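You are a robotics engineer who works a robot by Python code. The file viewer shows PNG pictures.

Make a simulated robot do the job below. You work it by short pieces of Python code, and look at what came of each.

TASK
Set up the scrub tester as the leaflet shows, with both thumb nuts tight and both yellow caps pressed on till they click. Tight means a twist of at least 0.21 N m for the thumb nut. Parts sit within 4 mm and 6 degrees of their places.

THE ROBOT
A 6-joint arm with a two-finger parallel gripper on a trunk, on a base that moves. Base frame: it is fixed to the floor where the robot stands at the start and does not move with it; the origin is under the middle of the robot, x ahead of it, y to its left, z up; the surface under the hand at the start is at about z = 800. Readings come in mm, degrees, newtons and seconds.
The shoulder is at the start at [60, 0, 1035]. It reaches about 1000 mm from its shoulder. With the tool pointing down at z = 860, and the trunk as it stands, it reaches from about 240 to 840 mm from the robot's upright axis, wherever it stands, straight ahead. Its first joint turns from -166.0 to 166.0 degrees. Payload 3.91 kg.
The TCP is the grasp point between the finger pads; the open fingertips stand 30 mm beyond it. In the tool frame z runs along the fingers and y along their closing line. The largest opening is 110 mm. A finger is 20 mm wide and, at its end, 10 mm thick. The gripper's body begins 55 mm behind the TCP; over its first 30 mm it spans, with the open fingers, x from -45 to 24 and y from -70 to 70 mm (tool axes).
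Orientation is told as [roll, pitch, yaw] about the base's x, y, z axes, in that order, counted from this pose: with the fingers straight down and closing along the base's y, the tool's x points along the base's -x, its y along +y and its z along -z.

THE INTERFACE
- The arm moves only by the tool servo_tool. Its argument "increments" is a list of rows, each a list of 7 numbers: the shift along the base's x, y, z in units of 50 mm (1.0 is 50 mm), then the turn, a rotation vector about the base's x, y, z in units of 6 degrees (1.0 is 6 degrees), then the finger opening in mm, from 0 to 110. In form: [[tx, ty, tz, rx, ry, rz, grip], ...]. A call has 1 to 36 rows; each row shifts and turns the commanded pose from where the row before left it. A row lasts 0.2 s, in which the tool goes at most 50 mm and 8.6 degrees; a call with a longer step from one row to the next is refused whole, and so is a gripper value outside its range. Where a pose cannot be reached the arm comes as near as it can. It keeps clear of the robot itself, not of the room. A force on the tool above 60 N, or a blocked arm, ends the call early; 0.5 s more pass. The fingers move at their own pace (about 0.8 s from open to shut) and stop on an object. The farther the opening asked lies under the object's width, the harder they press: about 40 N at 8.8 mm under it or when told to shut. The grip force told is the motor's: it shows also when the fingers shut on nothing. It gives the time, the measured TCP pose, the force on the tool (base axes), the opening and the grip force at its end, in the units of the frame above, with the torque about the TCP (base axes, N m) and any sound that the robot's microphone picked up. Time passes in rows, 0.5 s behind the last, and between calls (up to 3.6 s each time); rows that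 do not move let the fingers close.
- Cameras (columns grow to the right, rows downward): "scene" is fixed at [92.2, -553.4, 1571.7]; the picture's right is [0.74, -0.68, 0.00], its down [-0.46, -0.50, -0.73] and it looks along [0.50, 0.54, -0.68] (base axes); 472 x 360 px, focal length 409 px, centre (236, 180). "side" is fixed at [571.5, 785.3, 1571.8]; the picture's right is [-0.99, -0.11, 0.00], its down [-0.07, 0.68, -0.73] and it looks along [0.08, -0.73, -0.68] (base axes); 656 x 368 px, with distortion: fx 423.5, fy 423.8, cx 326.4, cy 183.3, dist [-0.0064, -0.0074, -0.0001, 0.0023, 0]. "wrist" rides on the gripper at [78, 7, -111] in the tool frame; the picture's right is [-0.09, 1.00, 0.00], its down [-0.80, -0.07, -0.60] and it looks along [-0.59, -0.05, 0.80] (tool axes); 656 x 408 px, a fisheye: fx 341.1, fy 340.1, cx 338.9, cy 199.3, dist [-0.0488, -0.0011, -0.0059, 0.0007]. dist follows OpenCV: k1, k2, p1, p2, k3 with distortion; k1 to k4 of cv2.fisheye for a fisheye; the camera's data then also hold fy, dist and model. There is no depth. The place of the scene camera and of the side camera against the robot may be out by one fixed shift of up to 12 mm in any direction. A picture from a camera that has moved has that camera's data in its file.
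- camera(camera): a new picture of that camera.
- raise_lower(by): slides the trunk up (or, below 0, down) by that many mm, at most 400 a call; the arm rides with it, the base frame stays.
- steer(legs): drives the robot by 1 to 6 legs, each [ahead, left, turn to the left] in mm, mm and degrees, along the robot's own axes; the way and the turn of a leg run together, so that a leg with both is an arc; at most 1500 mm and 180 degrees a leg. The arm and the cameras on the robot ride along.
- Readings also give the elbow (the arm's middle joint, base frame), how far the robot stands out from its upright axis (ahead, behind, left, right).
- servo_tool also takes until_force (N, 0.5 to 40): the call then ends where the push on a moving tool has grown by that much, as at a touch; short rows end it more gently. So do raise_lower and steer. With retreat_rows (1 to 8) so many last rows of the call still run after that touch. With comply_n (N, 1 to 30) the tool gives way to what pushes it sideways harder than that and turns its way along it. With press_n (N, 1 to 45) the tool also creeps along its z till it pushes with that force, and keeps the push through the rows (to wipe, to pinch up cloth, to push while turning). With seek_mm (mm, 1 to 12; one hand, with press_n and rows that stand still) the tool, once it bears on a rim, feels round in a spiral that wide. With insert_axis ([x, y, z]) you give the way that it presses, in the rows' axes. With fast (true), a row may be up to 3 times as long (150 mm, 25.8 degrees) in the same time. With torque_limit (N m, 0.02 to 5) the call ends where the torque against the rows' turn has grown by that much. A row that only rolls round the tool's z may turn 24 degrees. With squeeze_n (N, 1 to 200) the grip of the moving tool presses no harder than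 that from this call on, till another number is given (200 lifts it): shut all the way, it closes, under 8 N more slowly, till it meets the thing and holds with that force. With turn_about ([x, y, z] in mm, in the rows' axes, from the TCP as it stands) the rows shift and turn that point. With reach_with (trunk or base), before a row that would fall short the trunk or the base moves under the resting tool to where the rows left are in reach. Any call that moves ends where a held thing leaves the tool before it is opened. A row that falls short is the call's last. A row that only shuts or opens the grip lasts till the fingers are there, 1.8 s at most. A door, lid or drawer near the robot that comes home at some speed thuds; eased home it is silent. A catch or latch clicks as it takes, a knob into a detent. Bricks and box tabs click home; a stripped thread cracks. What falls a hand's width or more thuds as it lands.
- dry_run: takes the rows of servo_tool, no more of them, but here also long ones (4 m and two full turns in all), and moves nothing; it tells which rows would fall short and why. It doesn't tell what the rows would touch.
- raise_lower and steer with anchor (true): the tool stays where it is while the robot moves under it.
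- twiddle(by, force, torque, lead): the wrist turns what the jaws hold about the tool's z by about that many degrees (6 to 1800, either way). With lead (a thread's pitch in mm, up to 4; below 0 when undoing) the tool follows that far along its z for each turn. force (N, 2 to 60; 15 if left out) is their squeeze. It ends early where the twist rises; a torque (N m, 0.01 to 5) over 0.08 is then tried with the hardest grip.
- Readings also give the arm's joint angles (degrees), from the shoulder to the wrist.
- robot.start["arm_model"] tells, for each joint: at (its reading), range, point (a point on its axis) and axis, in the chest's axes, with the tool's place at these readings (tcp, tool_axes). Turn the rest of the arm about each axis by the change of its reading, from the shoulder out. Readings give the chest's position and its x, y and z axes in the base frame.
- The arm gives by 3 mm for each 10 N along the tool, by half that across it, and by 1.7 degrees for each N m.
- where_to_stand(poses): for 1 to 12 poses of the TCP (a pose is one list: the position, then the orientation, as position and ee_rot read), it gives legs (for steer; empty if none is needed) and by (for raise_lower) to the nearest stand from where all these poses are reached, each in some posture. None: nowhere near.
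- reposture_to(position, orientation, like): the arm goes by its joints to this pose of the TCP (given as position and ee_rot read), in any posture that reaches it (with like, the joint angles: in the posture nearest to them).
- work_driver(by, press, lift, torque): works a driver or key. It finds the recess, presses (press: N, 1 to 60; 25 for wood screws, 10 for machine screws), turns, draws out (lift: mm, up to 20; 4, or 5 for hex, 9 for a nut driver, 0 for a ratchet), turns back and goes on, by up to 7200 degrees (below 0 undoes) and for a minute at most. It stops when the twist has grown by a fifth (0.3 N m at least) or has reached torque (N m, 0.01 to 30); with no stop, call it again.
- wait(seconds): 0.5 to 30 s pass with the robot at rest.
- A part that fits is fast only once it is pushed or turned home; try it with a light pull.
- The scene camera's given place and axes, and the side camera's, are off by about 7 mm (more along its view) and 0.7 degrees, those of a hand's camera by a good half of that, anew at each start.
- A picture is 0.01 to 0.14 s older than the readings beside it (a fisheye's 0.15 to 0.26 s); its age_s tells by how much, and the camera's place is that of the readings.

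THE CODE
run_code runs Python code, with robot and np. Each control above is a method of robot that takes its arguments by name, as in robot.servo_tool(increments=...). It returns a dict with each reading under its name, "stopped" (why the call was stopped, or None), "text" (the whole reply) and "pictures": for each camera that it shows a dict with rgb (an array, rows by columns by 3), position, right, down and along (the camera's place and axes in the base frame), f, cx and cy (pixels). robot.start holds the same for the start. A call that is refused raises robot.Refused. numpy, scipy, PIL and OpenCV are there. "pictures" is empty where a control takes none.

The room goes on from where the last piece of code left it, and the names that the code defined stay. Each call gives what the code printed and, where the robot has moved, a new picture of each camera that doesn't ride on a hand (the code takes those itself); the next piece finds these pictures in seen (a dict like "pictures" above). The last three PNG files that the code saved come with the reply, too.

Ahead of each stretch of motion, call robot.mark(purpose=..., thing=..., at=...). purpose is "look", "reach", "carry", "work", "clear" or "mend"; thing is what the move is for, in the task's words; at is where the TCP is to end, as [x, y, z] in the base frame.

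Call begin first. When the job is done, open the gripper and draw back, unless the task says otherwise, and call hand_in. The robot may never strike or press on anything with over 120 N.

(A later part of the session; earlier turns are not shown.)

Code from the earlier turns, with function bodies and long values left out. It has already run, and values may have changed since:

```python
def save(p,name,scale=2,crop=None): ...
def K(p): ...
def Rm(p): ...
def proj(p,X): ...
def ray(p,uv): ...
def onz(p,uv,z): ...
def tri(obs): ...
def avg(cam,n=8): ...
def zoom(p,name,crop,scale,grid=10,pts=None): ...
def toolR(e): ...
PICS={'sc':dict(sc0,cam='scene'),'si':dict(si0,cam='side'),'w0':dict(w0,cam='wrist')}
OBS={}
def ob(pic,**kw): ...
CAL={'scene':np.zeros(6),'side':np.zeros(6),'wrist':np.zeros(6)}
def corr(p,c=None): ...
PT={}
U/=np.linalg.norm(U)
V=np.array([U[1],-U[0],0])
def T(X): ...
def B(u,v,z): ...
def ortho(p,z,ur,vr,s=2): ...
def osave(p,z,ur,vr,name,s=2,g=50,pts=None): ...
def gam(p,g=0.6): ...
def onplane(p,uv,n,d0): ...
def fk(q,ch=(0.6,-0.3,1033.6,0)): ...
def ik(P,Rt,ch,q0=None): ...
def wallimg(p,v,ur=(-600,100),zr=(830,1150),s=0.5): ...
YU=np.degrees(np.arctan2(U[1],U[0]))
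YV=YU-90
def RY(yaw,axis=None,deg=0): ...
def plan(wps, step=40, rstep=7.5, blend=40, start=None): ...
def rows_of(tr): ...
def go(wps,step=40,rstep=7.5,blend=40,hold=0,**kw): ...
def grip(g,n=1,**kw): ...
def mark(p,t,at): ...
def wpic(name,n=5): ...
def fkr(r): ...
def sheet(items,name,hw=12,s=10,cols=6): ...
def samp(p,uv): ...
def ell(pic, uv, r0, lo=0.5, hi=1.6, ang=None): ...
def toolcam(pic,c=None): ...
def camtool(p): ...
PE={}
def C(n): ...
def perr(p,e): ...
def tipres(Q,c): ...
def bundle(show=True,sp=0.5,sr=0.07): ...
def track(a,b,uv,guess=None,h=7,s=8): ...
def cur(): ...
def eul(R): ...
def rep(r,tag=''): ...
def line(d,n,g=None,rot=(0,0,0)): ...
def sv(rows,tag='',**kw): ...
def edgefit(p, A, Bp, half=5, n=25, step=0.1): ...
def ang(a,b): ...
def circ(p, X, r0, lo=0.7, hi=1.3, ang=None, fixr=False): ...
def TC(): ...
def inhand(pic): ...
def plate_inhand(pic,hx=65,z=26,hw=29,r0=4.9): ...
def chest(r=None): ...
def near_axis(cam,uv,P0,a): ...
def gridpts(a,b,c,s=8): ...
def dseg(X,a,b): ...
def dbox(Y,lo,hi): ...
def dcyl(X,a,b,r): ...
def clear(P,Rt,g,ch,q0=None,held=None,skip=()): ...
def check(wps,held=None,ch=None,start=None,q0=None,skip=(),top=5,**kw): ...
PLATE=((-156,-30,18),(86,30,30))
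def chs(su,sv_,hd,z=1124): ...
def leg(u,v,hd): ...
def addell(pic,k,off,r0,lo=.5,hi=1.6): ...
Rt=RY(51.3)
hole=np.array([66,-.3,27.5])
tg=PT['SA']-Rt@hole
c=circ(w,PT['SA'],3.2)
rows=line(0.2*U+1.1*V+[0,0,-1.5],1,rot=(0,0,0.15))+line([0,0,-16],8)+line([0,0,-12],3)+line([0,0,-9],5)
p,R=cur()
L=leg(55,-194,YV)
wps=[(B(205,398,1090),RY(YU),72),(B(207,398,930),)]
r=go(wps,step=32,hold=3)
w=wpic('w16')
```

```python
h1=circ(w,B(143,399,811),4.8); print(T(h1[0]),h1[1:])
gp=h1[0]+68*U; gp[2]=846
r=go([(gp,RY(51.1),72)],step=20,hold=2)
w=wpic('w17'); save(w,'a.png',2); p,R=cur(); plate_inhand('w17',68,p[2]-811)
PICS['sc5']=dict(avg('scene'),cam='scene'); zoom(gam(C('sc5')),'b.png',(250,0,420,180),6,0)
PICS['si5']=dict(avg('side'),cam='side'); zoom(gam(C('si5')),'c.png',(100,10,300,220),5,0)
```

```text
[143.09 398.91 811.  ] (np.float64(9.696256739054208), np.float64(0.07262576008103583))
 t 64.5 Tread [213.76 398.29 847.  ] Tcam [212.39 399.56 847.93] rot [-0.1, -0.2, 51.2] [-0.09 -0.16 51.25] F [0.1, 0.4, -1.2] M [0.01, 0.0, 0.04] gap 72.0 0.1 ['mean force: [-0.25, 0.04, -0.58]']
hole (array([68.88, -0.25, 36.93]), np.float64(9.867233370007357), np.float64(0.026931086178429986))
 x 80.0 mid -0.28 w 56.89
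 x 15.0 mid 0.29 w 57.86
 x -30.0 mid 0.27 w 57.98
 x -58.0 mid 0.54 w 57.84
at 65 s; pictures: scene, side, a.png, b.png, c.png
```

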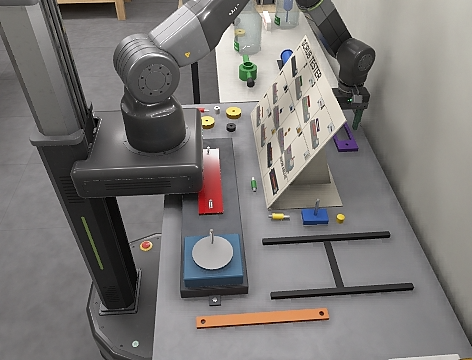

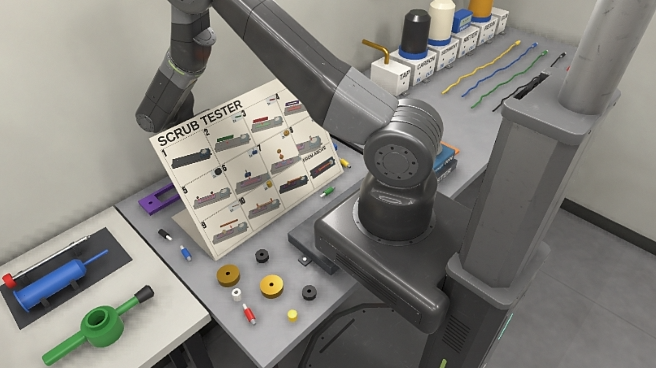

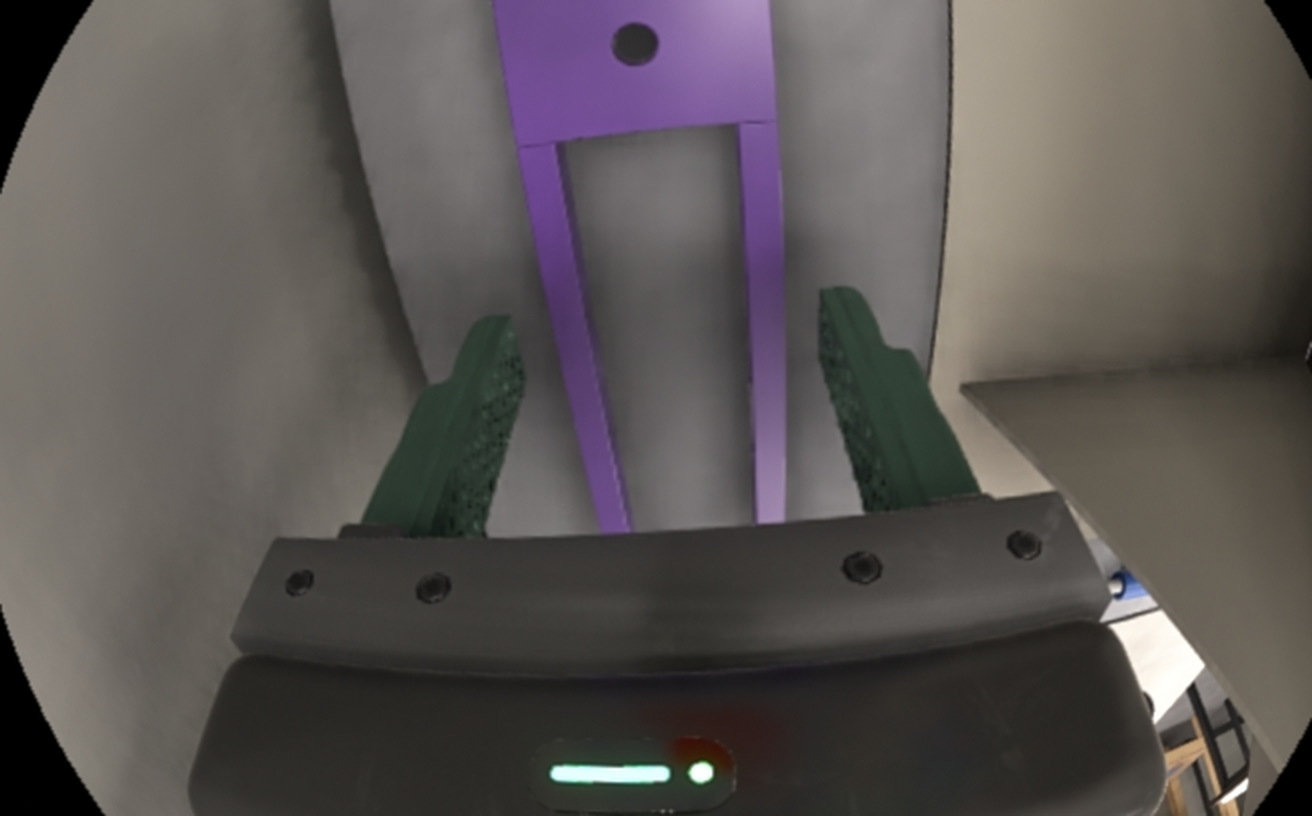

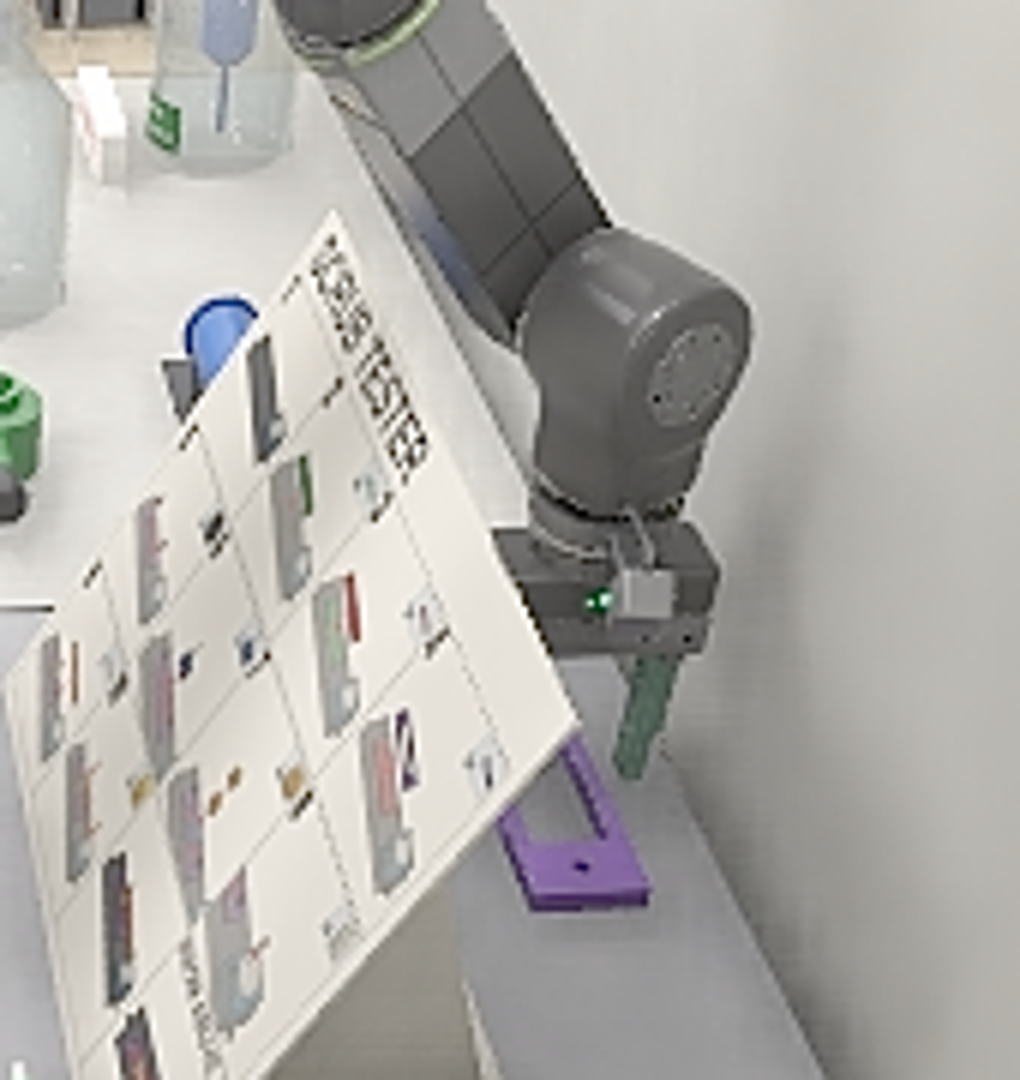

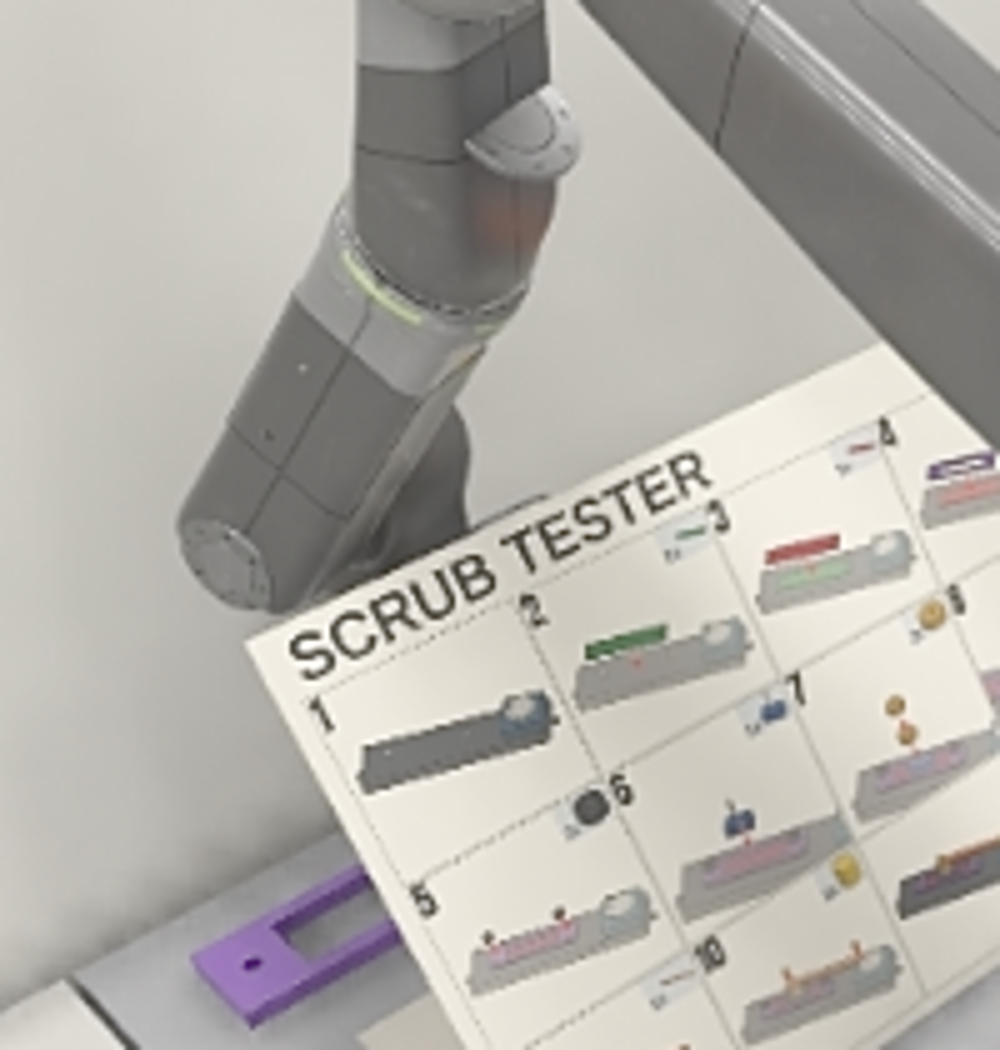

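```python
r=sv(line([0,0,-14],4),until_force=4)
r=grip(46)
assert r['finger_gap']>52
mark('carry','purple frame',B(-32,-7,868))
p,R=cur(); wps=[(p+[0,0,270],),(B(190,375,1142),RY(51.2))]
check(wps,PLATE,top=4)
r=go(wps,step=30,hold=2)
w=wpic('w18'); hole=plate_inhand('w18',69,22.5)
assert r['finger_gap']>52 and not r['stopped']
r=rep(robot.steer(legs=[[-205,0,0]])); print(T(r['chest position']),chest()[3])
assert r['finger_gap']>52 and not r['stopped']
Rt=RY(51.2); tg=B(-101.3,-7,0)-Rt@hole; tg[2]=899
wps=[(B(-10,50,1050),Rt),(tg+[0,0,50],Rt),(tg,)]
check(wps,((-156,-30,18),(90,30,34)),top=5)
r=go(wps,step=36,hold=3)
w=wpic('w19'); h=plate_inhand('w19',69,22.5); p,R=cur()
c=circ(w,PT['SA'],3.2); print('stud',T(c[0]),c[1:],'hole',T(p+R@hole))
for a,b in [(B(-110,-76.5,828),B(0,-76.5,828)),(B(-110,62,828),B(0,62,828))]:
    e=edgefit(w,a,b,4,40); print(T(e[0]),T(e[1]),e[2],ang(*e[:2]))
save(w,'a.png',2); zoom(w,'b.png',(285,0,350,55),12,0,[c[0]])
PICS['si7']=dict(avg('side'),cam='side'); zoom(C('si7'),'c.png',(310,160,410,250),10,0,[PT['SB'],PT['SB']+[0,0,17]])
```

```text
t 65.7 Tread [211.51 399.31 830.3 ] Tcam [211.49 397.84 832.31] rot [-0.1, -0.2, 51.2] [-0.11 -0.07 51.16] F [0.5, -0.1, 0.0] M [0.03, -0.02, -0.02] gap 72.0 0.1 []
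grip t 66.5 Tread [212.15 399.32 832.2 ] Tcam [211.57 399.46 832.4 ] rot [0.0, -0.1, 51.2] [-0.05 -0.07 51.15] F [0.0, -0.3, -0.1] M [-0.01, 0.0, 0.0] gap 57.3 40.3 ['mean force: [0.33, -0.46, 0.3]']
n 19 ikerr 0.0 q end [-22.  34.   0.  75.   0.  72. -68.] qmin [-23.  34.   0.  73.   0.  38. -68.] qmax [-22.  65.   0.  78.   0.  72. -66.]
   [(('studB', 'plat'), (12, 0)), (('leaf', 'fore'), (17, 0)), (('studA', 'plat'), (21, 18)), (('wall', 'body'), (23, 0))]
 t 69.6 Tread [ 190.94  375.29 1142.7 ] Tcam [ 192.21  374.92 1143.95] rot [0.0, 0.0, 51.2] [ 0.01  0.11 51.21] F [0.5, -0.3, -2.2] M [-0.04, 0.05, 0.0] gap 57.6 40.3 ['mean force: [0.49, -0.56, -2.05]']
hole (array([68.27, -0.27, 22.5 ]), np.float64(10.117935508040157), np.float64(0.05816595055285756))
 x 81.0 mid -0.54 w 57.34
 x 15.0 mid -0.28 w 57.64
 x -30.0 mid 0.11 w 57.83
 x -58.0 mid 0.2 w 57.91
 t 71.6 Tread [ 193.46  166.95 1142.  ] Tcam [ 193.6   166.34 1144.69] rot [0.0, 0.0, 51.4] [-0.01  0.01 51.46] F [0.1, -0.3, -2.0] M [-0.08, 0.04, 0.0] gap 57.6 40.0 []
[  54.49 -399.07 1122.4 ] -38.41821014096372
n 24 ikerr 0.0 q end [  4.  45.   0. 116.   0.  19. -93.] qmin [-22.  27.   0.  75.   0.  19. -93.] qmax [  4.  45.   0. 116.   0.  72. -67.]
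   [(('studA', 'held'), (8, 23)), (('studB', 'held'), (8, 23)), (('studA', 'fing'), (56, 23)), (('motor', 'held'), (81, 23)), (('leaf', 'fing'), (97, 0))]
 t 75.6 Tread [-30.82  -6.69 896.  ] Tcam [-31.16  -7.31 897.06] rot [0.0, -0.1, 51.4] [ 0.04 -0.05 51.34] F [0.1, -0.3, -2.5] M [-0.04, 0.04, -0.01] gap 57.6 40.1 ['mean force: [0.11, 0.27, -2.31]']
hole (array([67.97, -0.56, 22.5 ]), np.float64(9.7171317017995), np.float64(0.057294830224472015))
 x 81.0 mid -0.44 w 57.37
 x 15.0 mid -0.27 w 57.58
 x -30.0 mid 0.13 w 57.78
 x -58.0 mid 0.23 w 57.75
stud [-99.51  -7.14 858.32] (np.float64(6.314962179805471), np.float64(0.04367011650896302)) hole [-99.41  -7.36 874.5 ]
[-110.    -76.26  828.  ] [  0.   -75.94 828.  ] 0.13037159626180814 51.43073176087786
[-110.     61.64  828.  ] [ -0.    62.11 828.  ] 0.04331244762369005 51.35204708510203
at 76 s; pictures: scene, side, a.png, b.png, c.png
```

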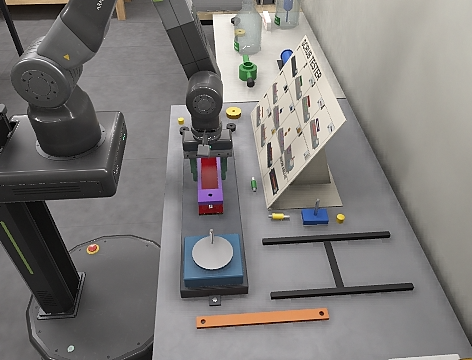

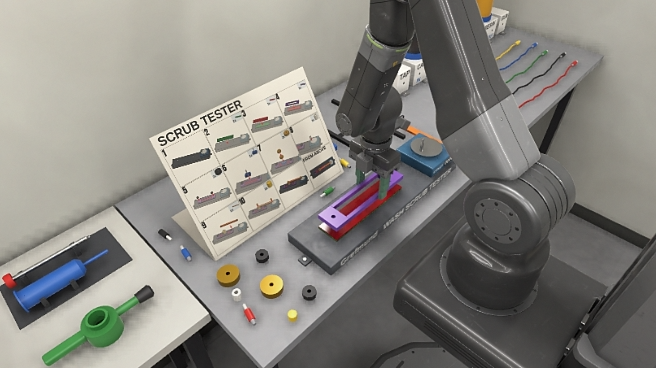

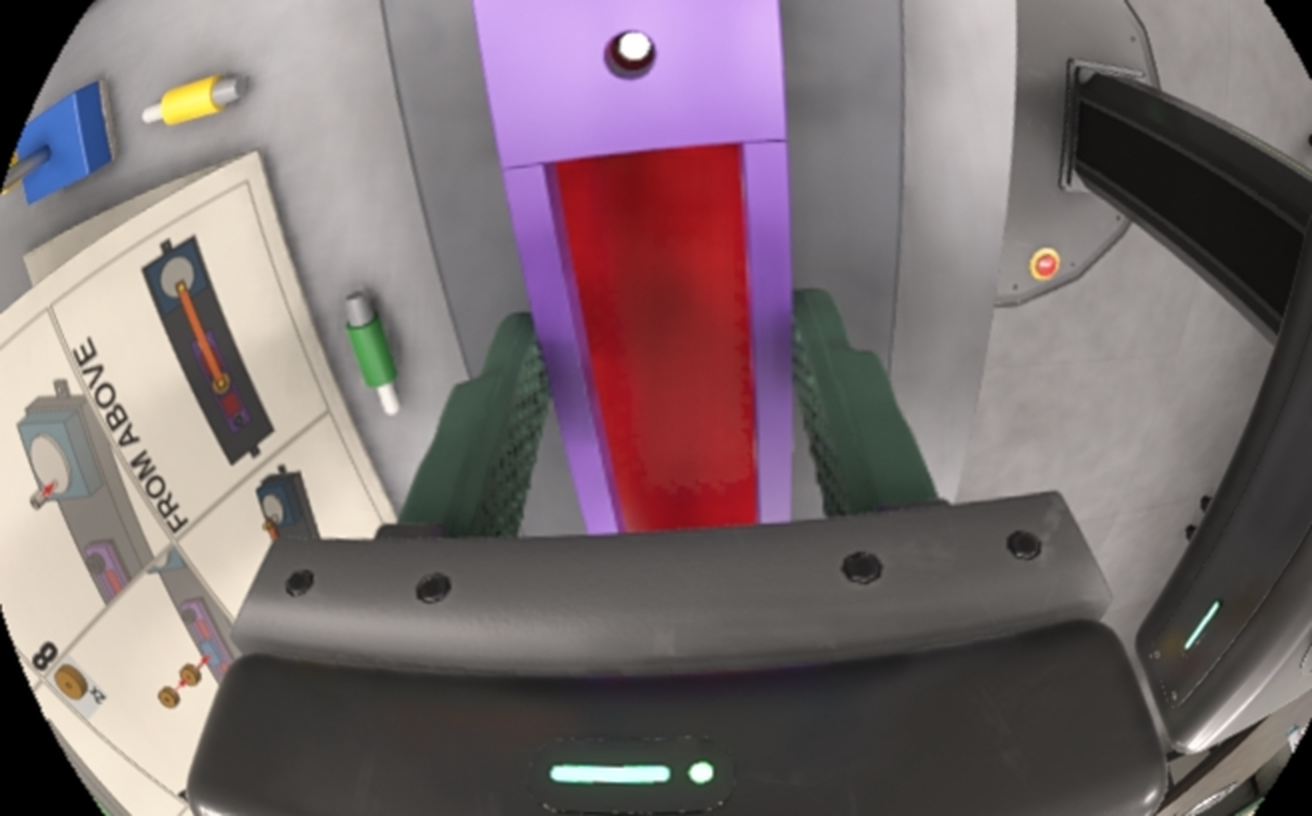

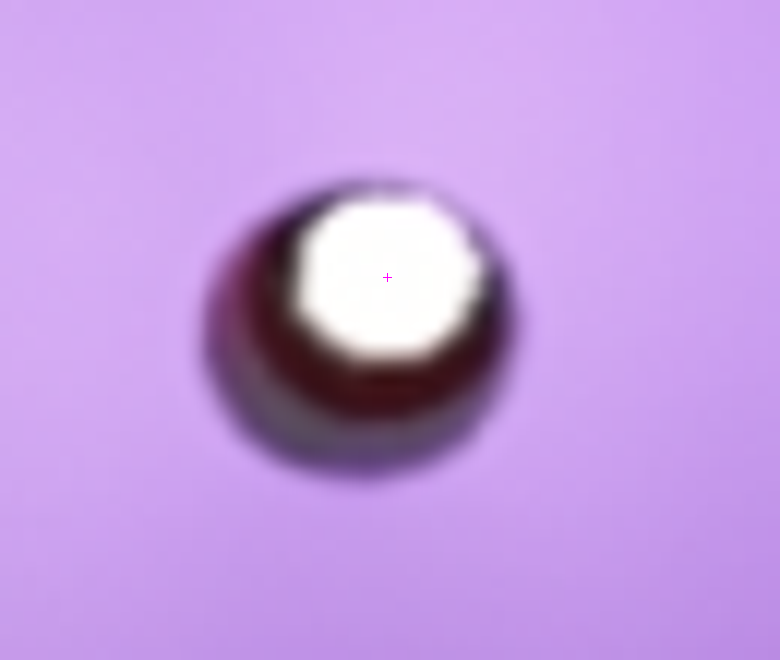

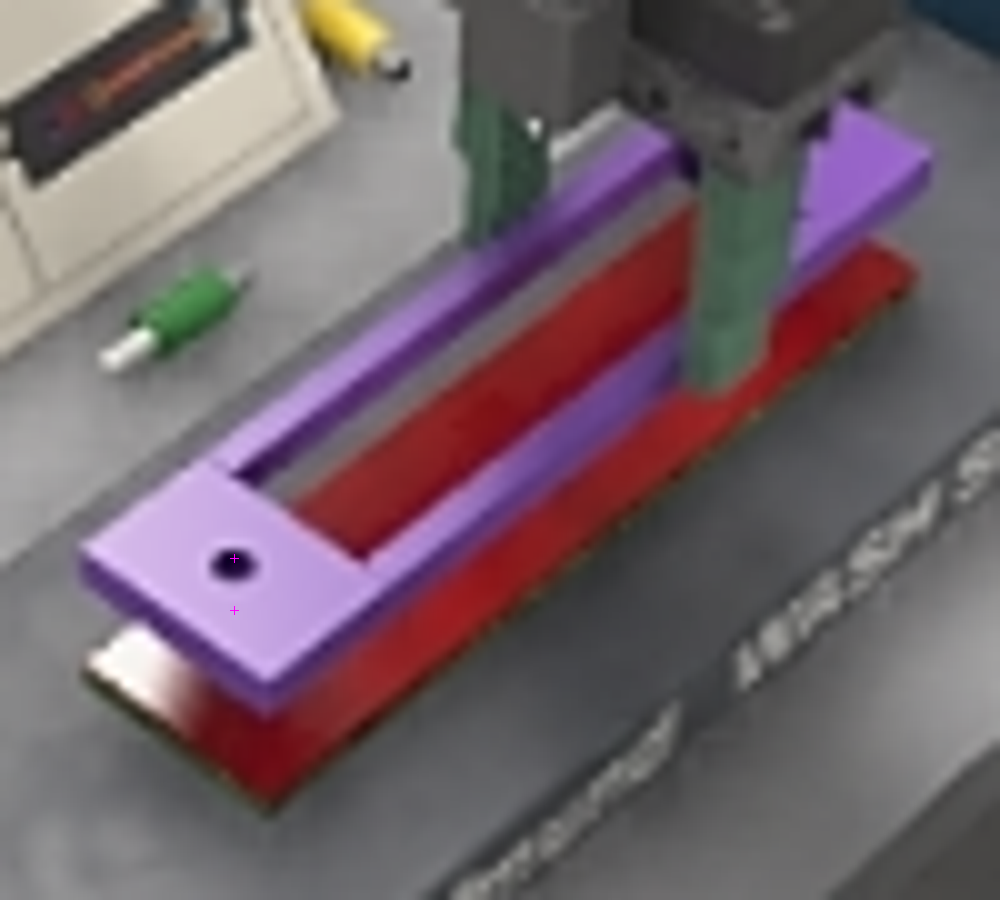

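```python
rows=line(0.3*V+[0,0,-2],1)+line([0,0,-14],7)+line([0,0,-10],3)+line([0,0,-10],5)
r=sv(rows,until_force=4.5)
r=rep(robot.wait(seconds=0.5))
w=wpic('w20'); plate_inhand('w20',68,22.5); save(w,'a.png',2)
PICS['si7']=dict(avg('side'),cam='side'); zoom(C('si7'),'c.png',(310,160,410,250),10,0,[PT['SB']])
```

```text
t 78.9 Tread [-33.86  -6.33 869.  ] Tcam [-33.13  -5.88 870.  ] rot [0.0, -0.1, 51.4] [ 0.01 -0.07 51.52] F [0.0, 0.1, -3.2] M [-0.04, 0.04, 0.0] gap 57.6 40.0 ["stopped in row 14: the force on the tool changed by as much as was asked; the commanded pose now lies on the row's line, as far along as the tool got"]
 t 79.4 Tread [-33.78  -6.39 869.  ] Tcam [-33.    -6.03 870.03] rot [0.1, -0.1, 51.5] [ 0.03 -0.1  51.57] F [-0.2, 1.1, -1.0] M [-0.24, 0.1, 0.01] gap 57.6 39.9 ['mean force: [-0.6, -0.06, -1.07]']
hole (array([68.4 , -0.59, 22.5 ]), np.float64(9.631589449879915), np.float64(0.15803477343355876))
 x 80.0 mid -0.44 w 57.27
 x 15.0 mid -0.29 w 57.71
 x -30.0 mid 0.08 w 57.88
 x -58.0 mid 0.2 w 57.83
at 79 s; pictures: scene, side, a.png, c.png
```

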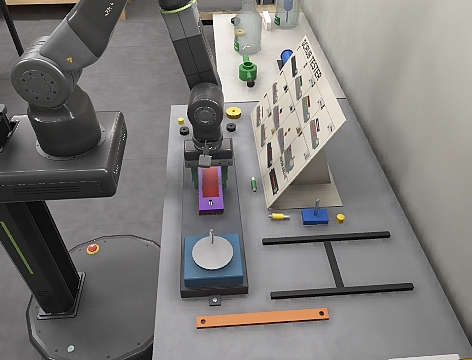

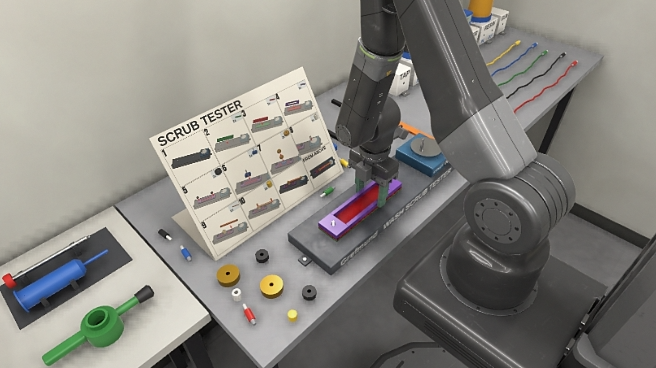

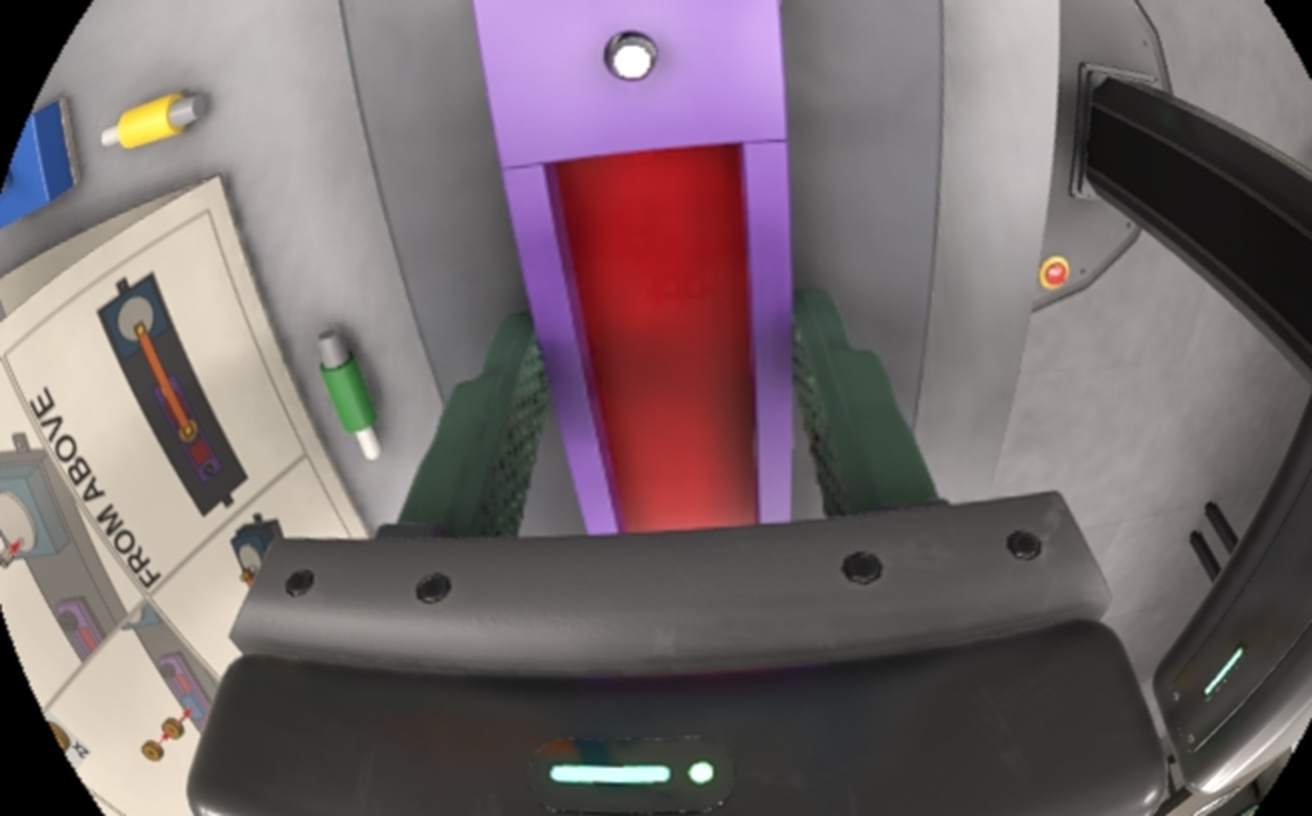

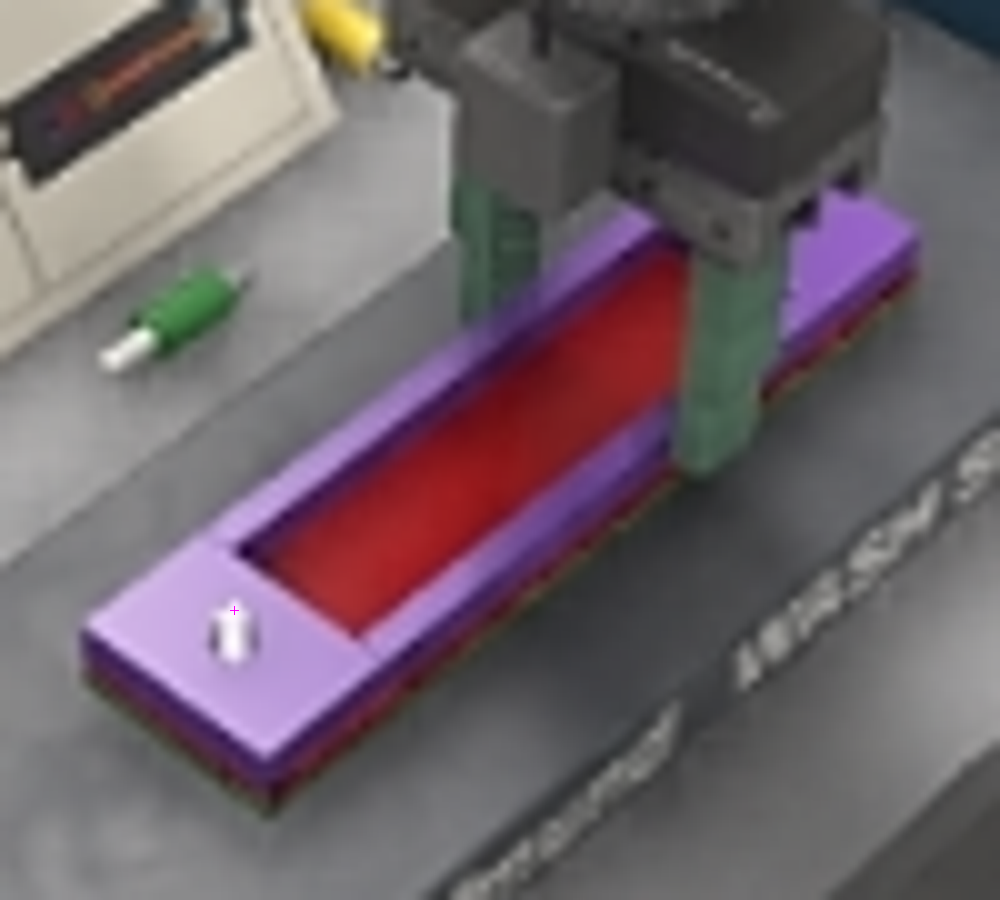

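```python
OBS[('w20','SA')]=proj(C('w20'),circ(C('w20'),PT['SA'],3.2)[0])[0]; OBS[('w19','SA')]=proj(C('w19'),circ(C('w19'),PT['SA'],3.2)[0])[0]
mark('clear','purple frame',B(-33,-7,915))
r=grip(70)
mark('reach','thumb nut',B(244,-77,833))
p,R=cur(); wps=[(p+[0,0,50],),(B(130,-40,925),RY(YU),56)]
check(wps+[(B(244,-77,880),),(B(244,-77,833),)],top=4)
r=go(wps,hold=3)
w=wpic('w21'); save(w,'a.png',2); c=circ(w,PT['SB'],3.2,.5,1.5); print(T(c[0]),c[1:])
r=go([(B(240,-76,915),),(B(244,-77,862),RY(YU),46)],hold=3)
w=wpic('w22'); save(w,'b.png',2); c=circ(w,PT['N1'],3.5,.5,1.5); print(T(c[0]),c[1:])
osave(w,816,(200,340),(-130,30),'c.png',6,20)
```

```text
grip t 80.2 Tread [-33.89  -6.05 869.5 ] Tcam [-32.74  -5.86 870.46] rot [0.1, -0.1, 50.8] [ 0.08 -0.05 50.93] F [0.3, -0.4, -0.3] M [-0.01, 0.0, 0.0] gap 70.1 0.0 ['mean force: [-0.2, 0.13, 0.11]']
n 23 ikerr 0.0 q end [-47.  57.   0. 118.   0.   6. -43.] qmin [-47.  40.   0. 115.   0.   6. -93.] qmax [  4.  57.   0. 122.   0.  22. -43.]
   [(('studB', 'fing'), (37, 11)), (('studA', 'fing'), (55, 0)), (('studA', 'body'), (80, 0)), (('leaf', 'fing'), (99, 0))]
 t 82.4 Tread [132.33 -41.85 921.9 ] Tcam [131.51 -41.87 923.12] rot [0.0, 0.0, 51.6] [-0.03 -0.01 51.65] F [-0.1, 0.3, 0.4] M [0.03, 0.04, 0.01] gap 56.3 0.0 ['mean force: [-0.11, 0.2, -0.21]']
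[ 98.45  -7.   859.26] (np.float64(6.103886480632498), np.float64(0.08983054254377354))
 t 84.9 Tread [243.96 -75.85 860.7 ] Tcam [242.55 -74.78 862.04] rot [-0.1, 0.1, 51.6] [-0.22 -0.01 51.64] F [-0.5, 0.7, 0.5] M [0.04, 0.0, 0.0] gap 46.5 0.0 ['mean force: [0.15, -0.17, -0.26]']
[243.42 -76.27 816.62] (np.float64(8.104221090440355), np.float64(0.09717618049361842))
at 85 s; pictures: scene, side, a.png, b.png, c.png
```

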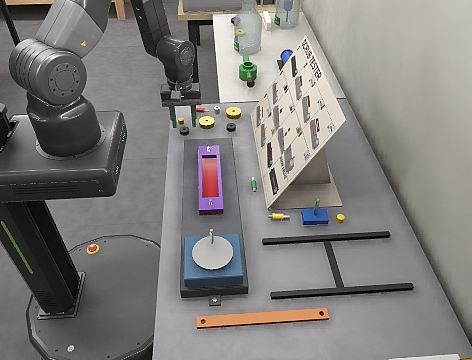

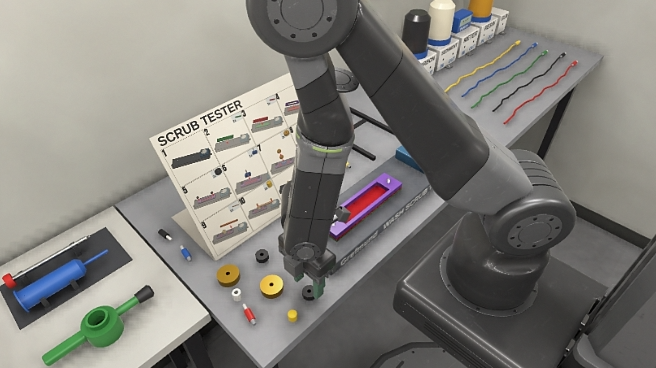

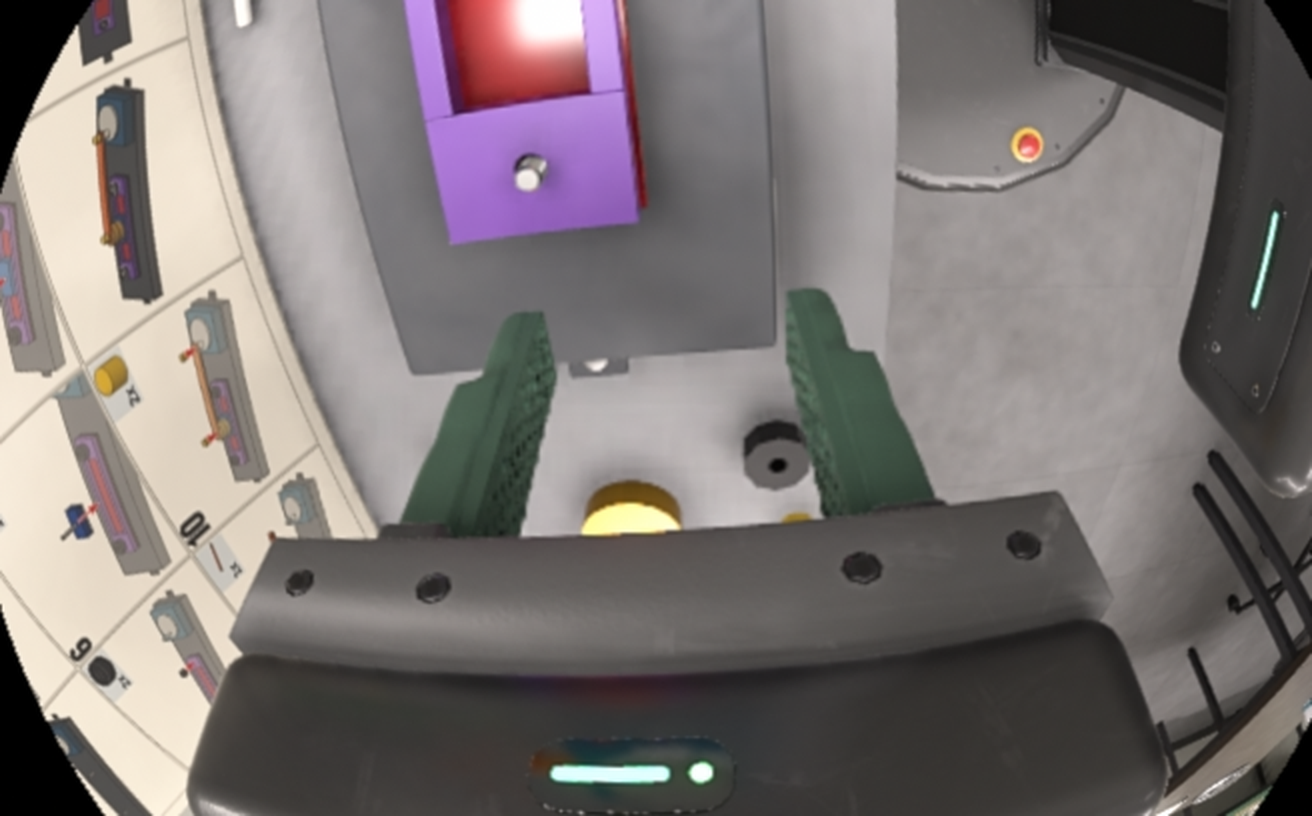

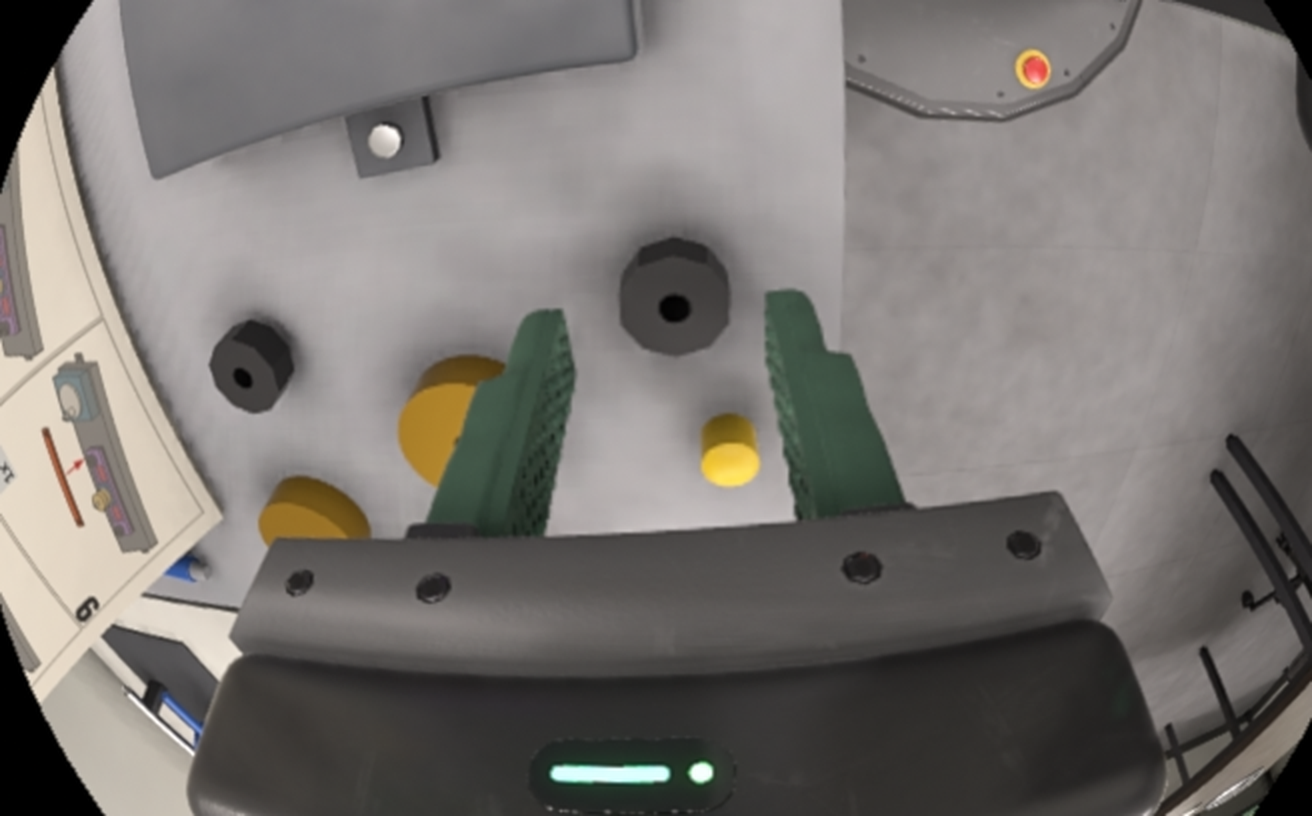

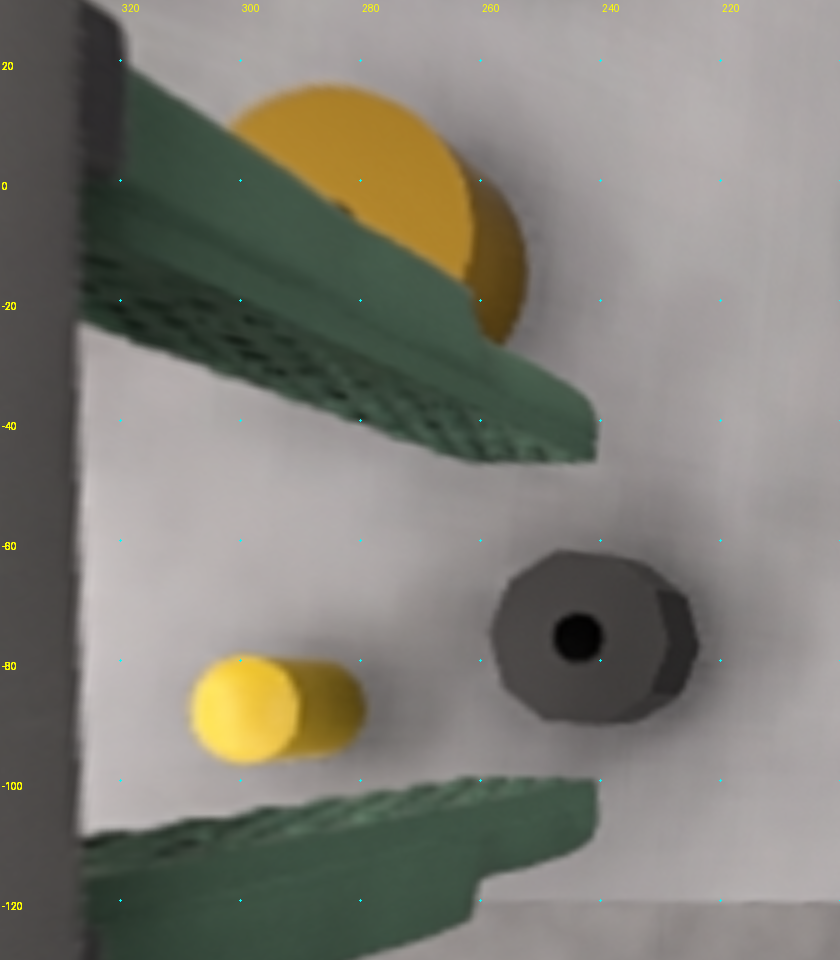

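```python
def addc(pic,k,r0,lo=.6,hi=1.4,X=None):
    w=C(pic); c=circ(w,PT[k] if X is None else X,r0,lo,hi); OBS[(pic,k)]=proj(w,c[0])[0]; print(pic,k,T(c[0]),round(c[1],2),round(c[2],2)); return c[0]
addc('w21','SB',3.2);addc('w21','N1',4);addc('w22','N1',4);addc('w22','N2',4);addc('w22','capB',9,.8,1.2)
bundle(['SA','SB','N1','N2','capB'],sp=.8,sr=.15); print(TC()['position'],tipres(None,CAL)*1.5)
def toolpose(pic):
    p=PICS[pic]; return camtool(perr(p,PE[pic]) if pic in PE else p)
p,R=toolpose('w22'); d=PT['N1']-p; d[2]=833.5-p[2]; print('shift',d@U,d@V,d[2])
p0,_=cur(); r=go([(p0+d,None,40)],step=14,hold=2)
w=wpic('w23'); p,R=cur(); c=circ(inhand('w23'),[0,0,p[2]-PT['N1'][2]],4,.5,1.5); print(c); save(w,'a.png',2)
```

```text
w21 SB [ 98.45  -7.   859.26] 6.1 0.08
w21 N1 [244.55 -77.22 816.62] 7.76 0.16
w22 N1 [243.41 -76.27 816.62] 8.1 0.09
w22 N2 [251.29  67.27 816.29] 8.06 0.05
w22 capB [301.4  -88.27 813.51] 18.06 0.07
N1 [244.14 -76.75 816.66] sc:[ 0.2 -0.2] si:[ 0. -0.] w0:[-0.1 -0.1] w10:[-0.3 -0. ] w21:[0.2 0. ] w22:[-0.  0.]
N2 [251.96  66.39 816.78] sc:[ 0. -0.] si:[ 0.1 -0.2] w0:[-0.6  0.2] w9:[ 0.3 -0.1] w10:[0.1 0.1] w22:[0.1 0.1]
SA [-101.08   -6.68  858.08] sc:[-0.2  0.2] si:[-0.1 -0.3] w0:[ 0.3 -0.1] w6:[-0.1  0.1] w8:[0.1 0. ] w9:[-0.2 -0. ] w19:[-0.  -0.1] w20:[0. 0.]
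SB [ 97.88  -5.94 858.94] sc:[-0.   0.4] si:[-0.   0.2] w0:[0.2 0.1] w1:[-0.1  0. ] w9:[0.1 0. ] w10:[0.3 0. ] w21:[-0.2 -0.1]
capB [302.01 -88.84 813.77] sc:[-0.1 -0.4] si:[-0.1  0. ] w0:[-0.1 -0. ] w10:[-0.1 -0.1] w22:[ 0. -0.]
{'scene': array([-3.23,  8.85, 13.69,  0.41, -0.29, -0.08]), 'side': array([-1.7 , -0.84,  6.03, -0.14,  0.11, -0.25]), 'wrist': array([ 2.33, -4.75, -2.21, -0.41, -0.11, -0.2 ])} 27.357628636677887
{'w9': array([-0.22, -0.32, -0.1 , -0.12,  0.09,  0.03]), 'w10': array([ 0.05,  0.1 , -0.18, -0.08, -0.01, -0.04]), 'w19': array([-0.46, -1.18, -0.08, -0.08,  0.04, -0.01]), 'w20': array([ 0.06,  0.07,  0.01,  0.01, -0.  ,  0.  ]), 'w21': array([ 0.12, -0.88,  0.37, -0.04, -0.02,  0.03]), 'w22': array([ 0.12,  0.67,  0.  ,  0.05, -0.01,  0.06])}
[  82.91    9.67 -109.74] [ 0.04 -0.3   0.97 -0.05 -0.2   0.67 -0.51  1.23  1.04 -0.47 -1.6   0.17]
shift 0.8888848464329021 -1.5082067442651208 -28.60152153255717
 t 86.2 Tread [244.5  -76.14 832.7 ] Tcam [244.21 -76.36 833.58] rot [-0.1, 0.1, 51.7] [-0.14  0.18 51.72] F [0.5, 0.4, 0.5] M [-0.03, 0.03, 0.01] gap 40.7 0.1 ['mean force: [0.03, 0.2, -0.21]']
(array([-0.35,  1.07, 16.91]), np.float64(8.10865323439968), np.float64(0.05725762876489959))
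at 86 s; pictures: scene, side, a.png
```

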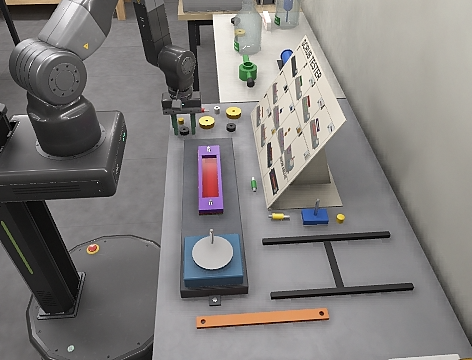

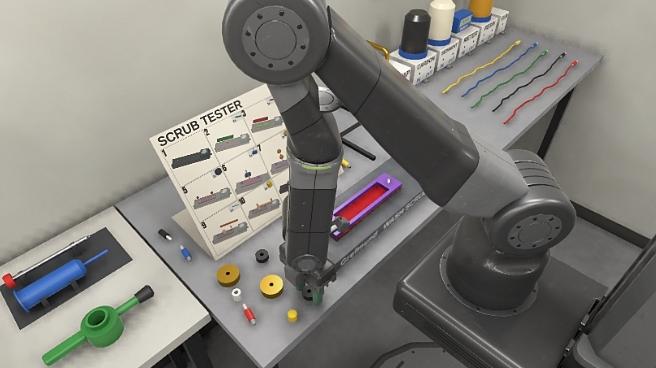

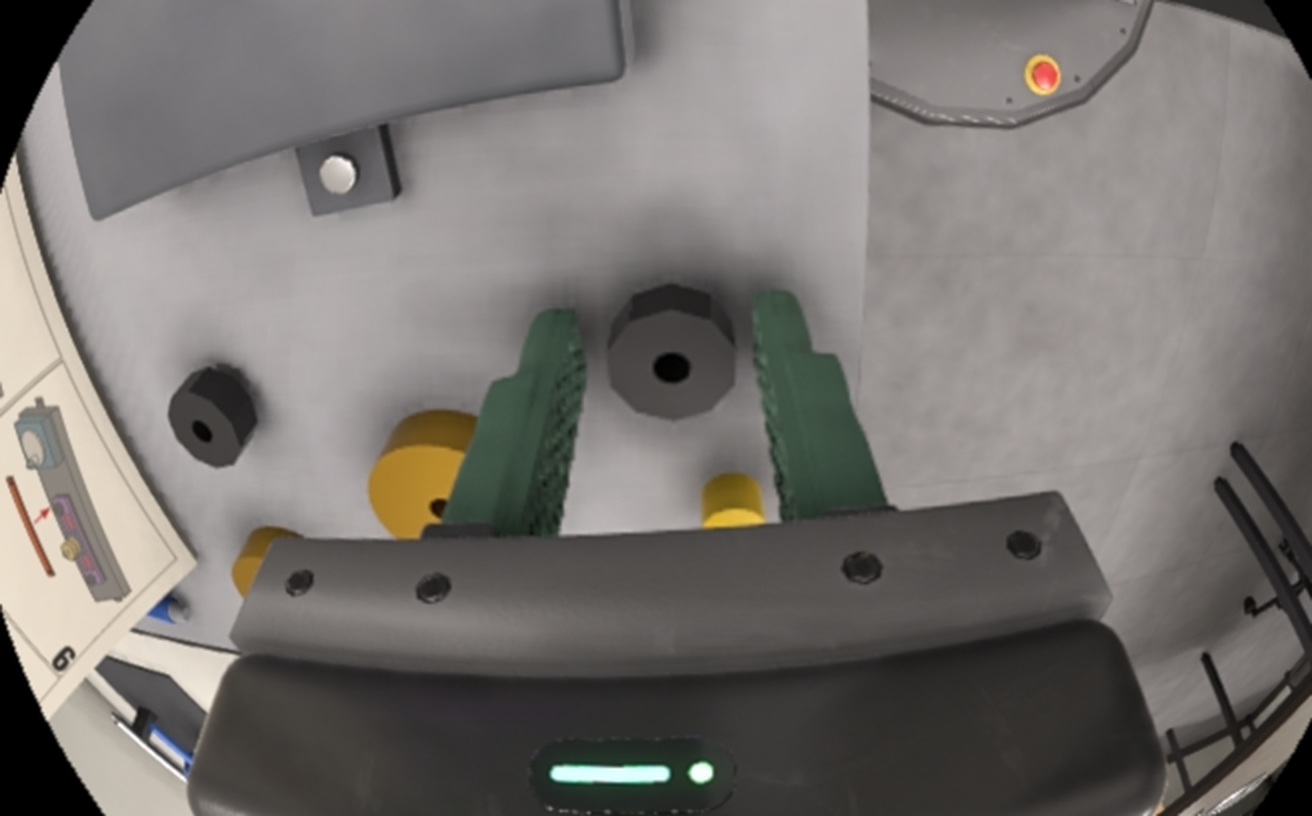

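```python
addc('w23','N1',4);addc('w23','N2',4)
r=grip(18)
assert r['finger_gap']>23
mark('carry','thumb nut',PT['SB']+[0,0,33])
p,R=cur(); wps=[(p+[0,0,55],),(PT['SB']+22*U+[0,0,50],RY(YU))]
check(wps,((-15,-15,16),(15,15,34)),top=3)
r=go(wps,step=32,hold=3)
w=wpic('w24'); save(w,'a.png',2); addc('w24','SB',3.2)
q=inhand('w24'); print(circ(q,[0,0,17],4,.5,1.5))
def frame_meas(w,end,z=846.):
    # purple end block: side edges, window end; gives the middle line and the window's end
    s=1 if end=='B' else -1; u0=-1.5+s*100; v0=-6.3
    e1=edgefit(w,B(u0-18,v0+29,z),B(u0+5,v0+29,z),3); e2=edgefit(w,B(u0-18,v0-29,z),B(u0+5,v0-29,z),3); e3=edgefit(w,B(u0-20,v0-16,z),B(u0-20,v0+16,z),3.5)
    m=lambda e:T((e[0]+e[1])/2)
    print('frame mid v',round((m(e1)[1]+m(e2)[1])/2,2),'w',round(m(e1)[1]-m(e2)[1],2),'edge u',round(m(e3)[0],2),[round(e[2],2) for e in (e1,e2,e3)])
    return np.array([m(e3)[0],(m(e1)[1]+m(e2)[1])/2])
fB=frame_meas(w,'B'); frame_meas(corr(PICS['w21']),'B')
osave(w,846,(30,170),(-60,50),'b.png',6,20)
```

```text
w23 N1 [244.5  -77.39 816.66] 8.1 0.07
w23 N2 [252.43  65.13 816.78] 8.06 0.04
grip t 87.0 Tread [244.56 -76.7  833.1 ] Tcam [244.29 -77.   833.98] rot [-0.1, 0.2, 51.7] [-0.1   0.24 51.72] F [0.1, -0.4, 0.4] M [0.0, 0.01, 0.03] gap 28.4 39.9 ['mean force: [0.17, -0.19, -0.28]']
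n 13 ikerr 0.0 q end [-22.  44.   0. 117.   0.  20. -68.] qmin [-47.  44.   0. 117.  -2.   6. -68.] qmax [-22.  57.   0. 120.   0.  20. -41.]
   [(('studB', 'held'), (18, 12)), (('studB', 'fing'), (24, 12)), (('studB', 'cam'), (100, 0))]
 t 89.5 Tread [117.2   -6.37 908.5 ] Tcam [116.92  -6.33 910.62] rot [0.1, -0.1, 51.6] [ 0.18 -0.1  51.75] F [-0.1, -0.5, -0.7] M [0.0, 0.01, -0.01] gap 28.4 39.7 ['mean force: [0.3, 0.09, -0.11]']
w24 SB [ 98.34  -7.05 858.94] 6.57 0.19
(array([-0.51, -0.05, 17.  ]), np.float64(8.101197234125449), np.float64(0.09003839476099307))
frame mid v -5.33 w 58.77 edge u 79.13 [np.float64(0.13), np.float64(0.07), np.float64(0.14)]
frame mid v -5.17 w 58.32 edge u 79.12 [np.float64(0.07), np.float64(0.26), np.float64(0.11)]
at 89 s; pictures: scene, side, a.png, b.png
```

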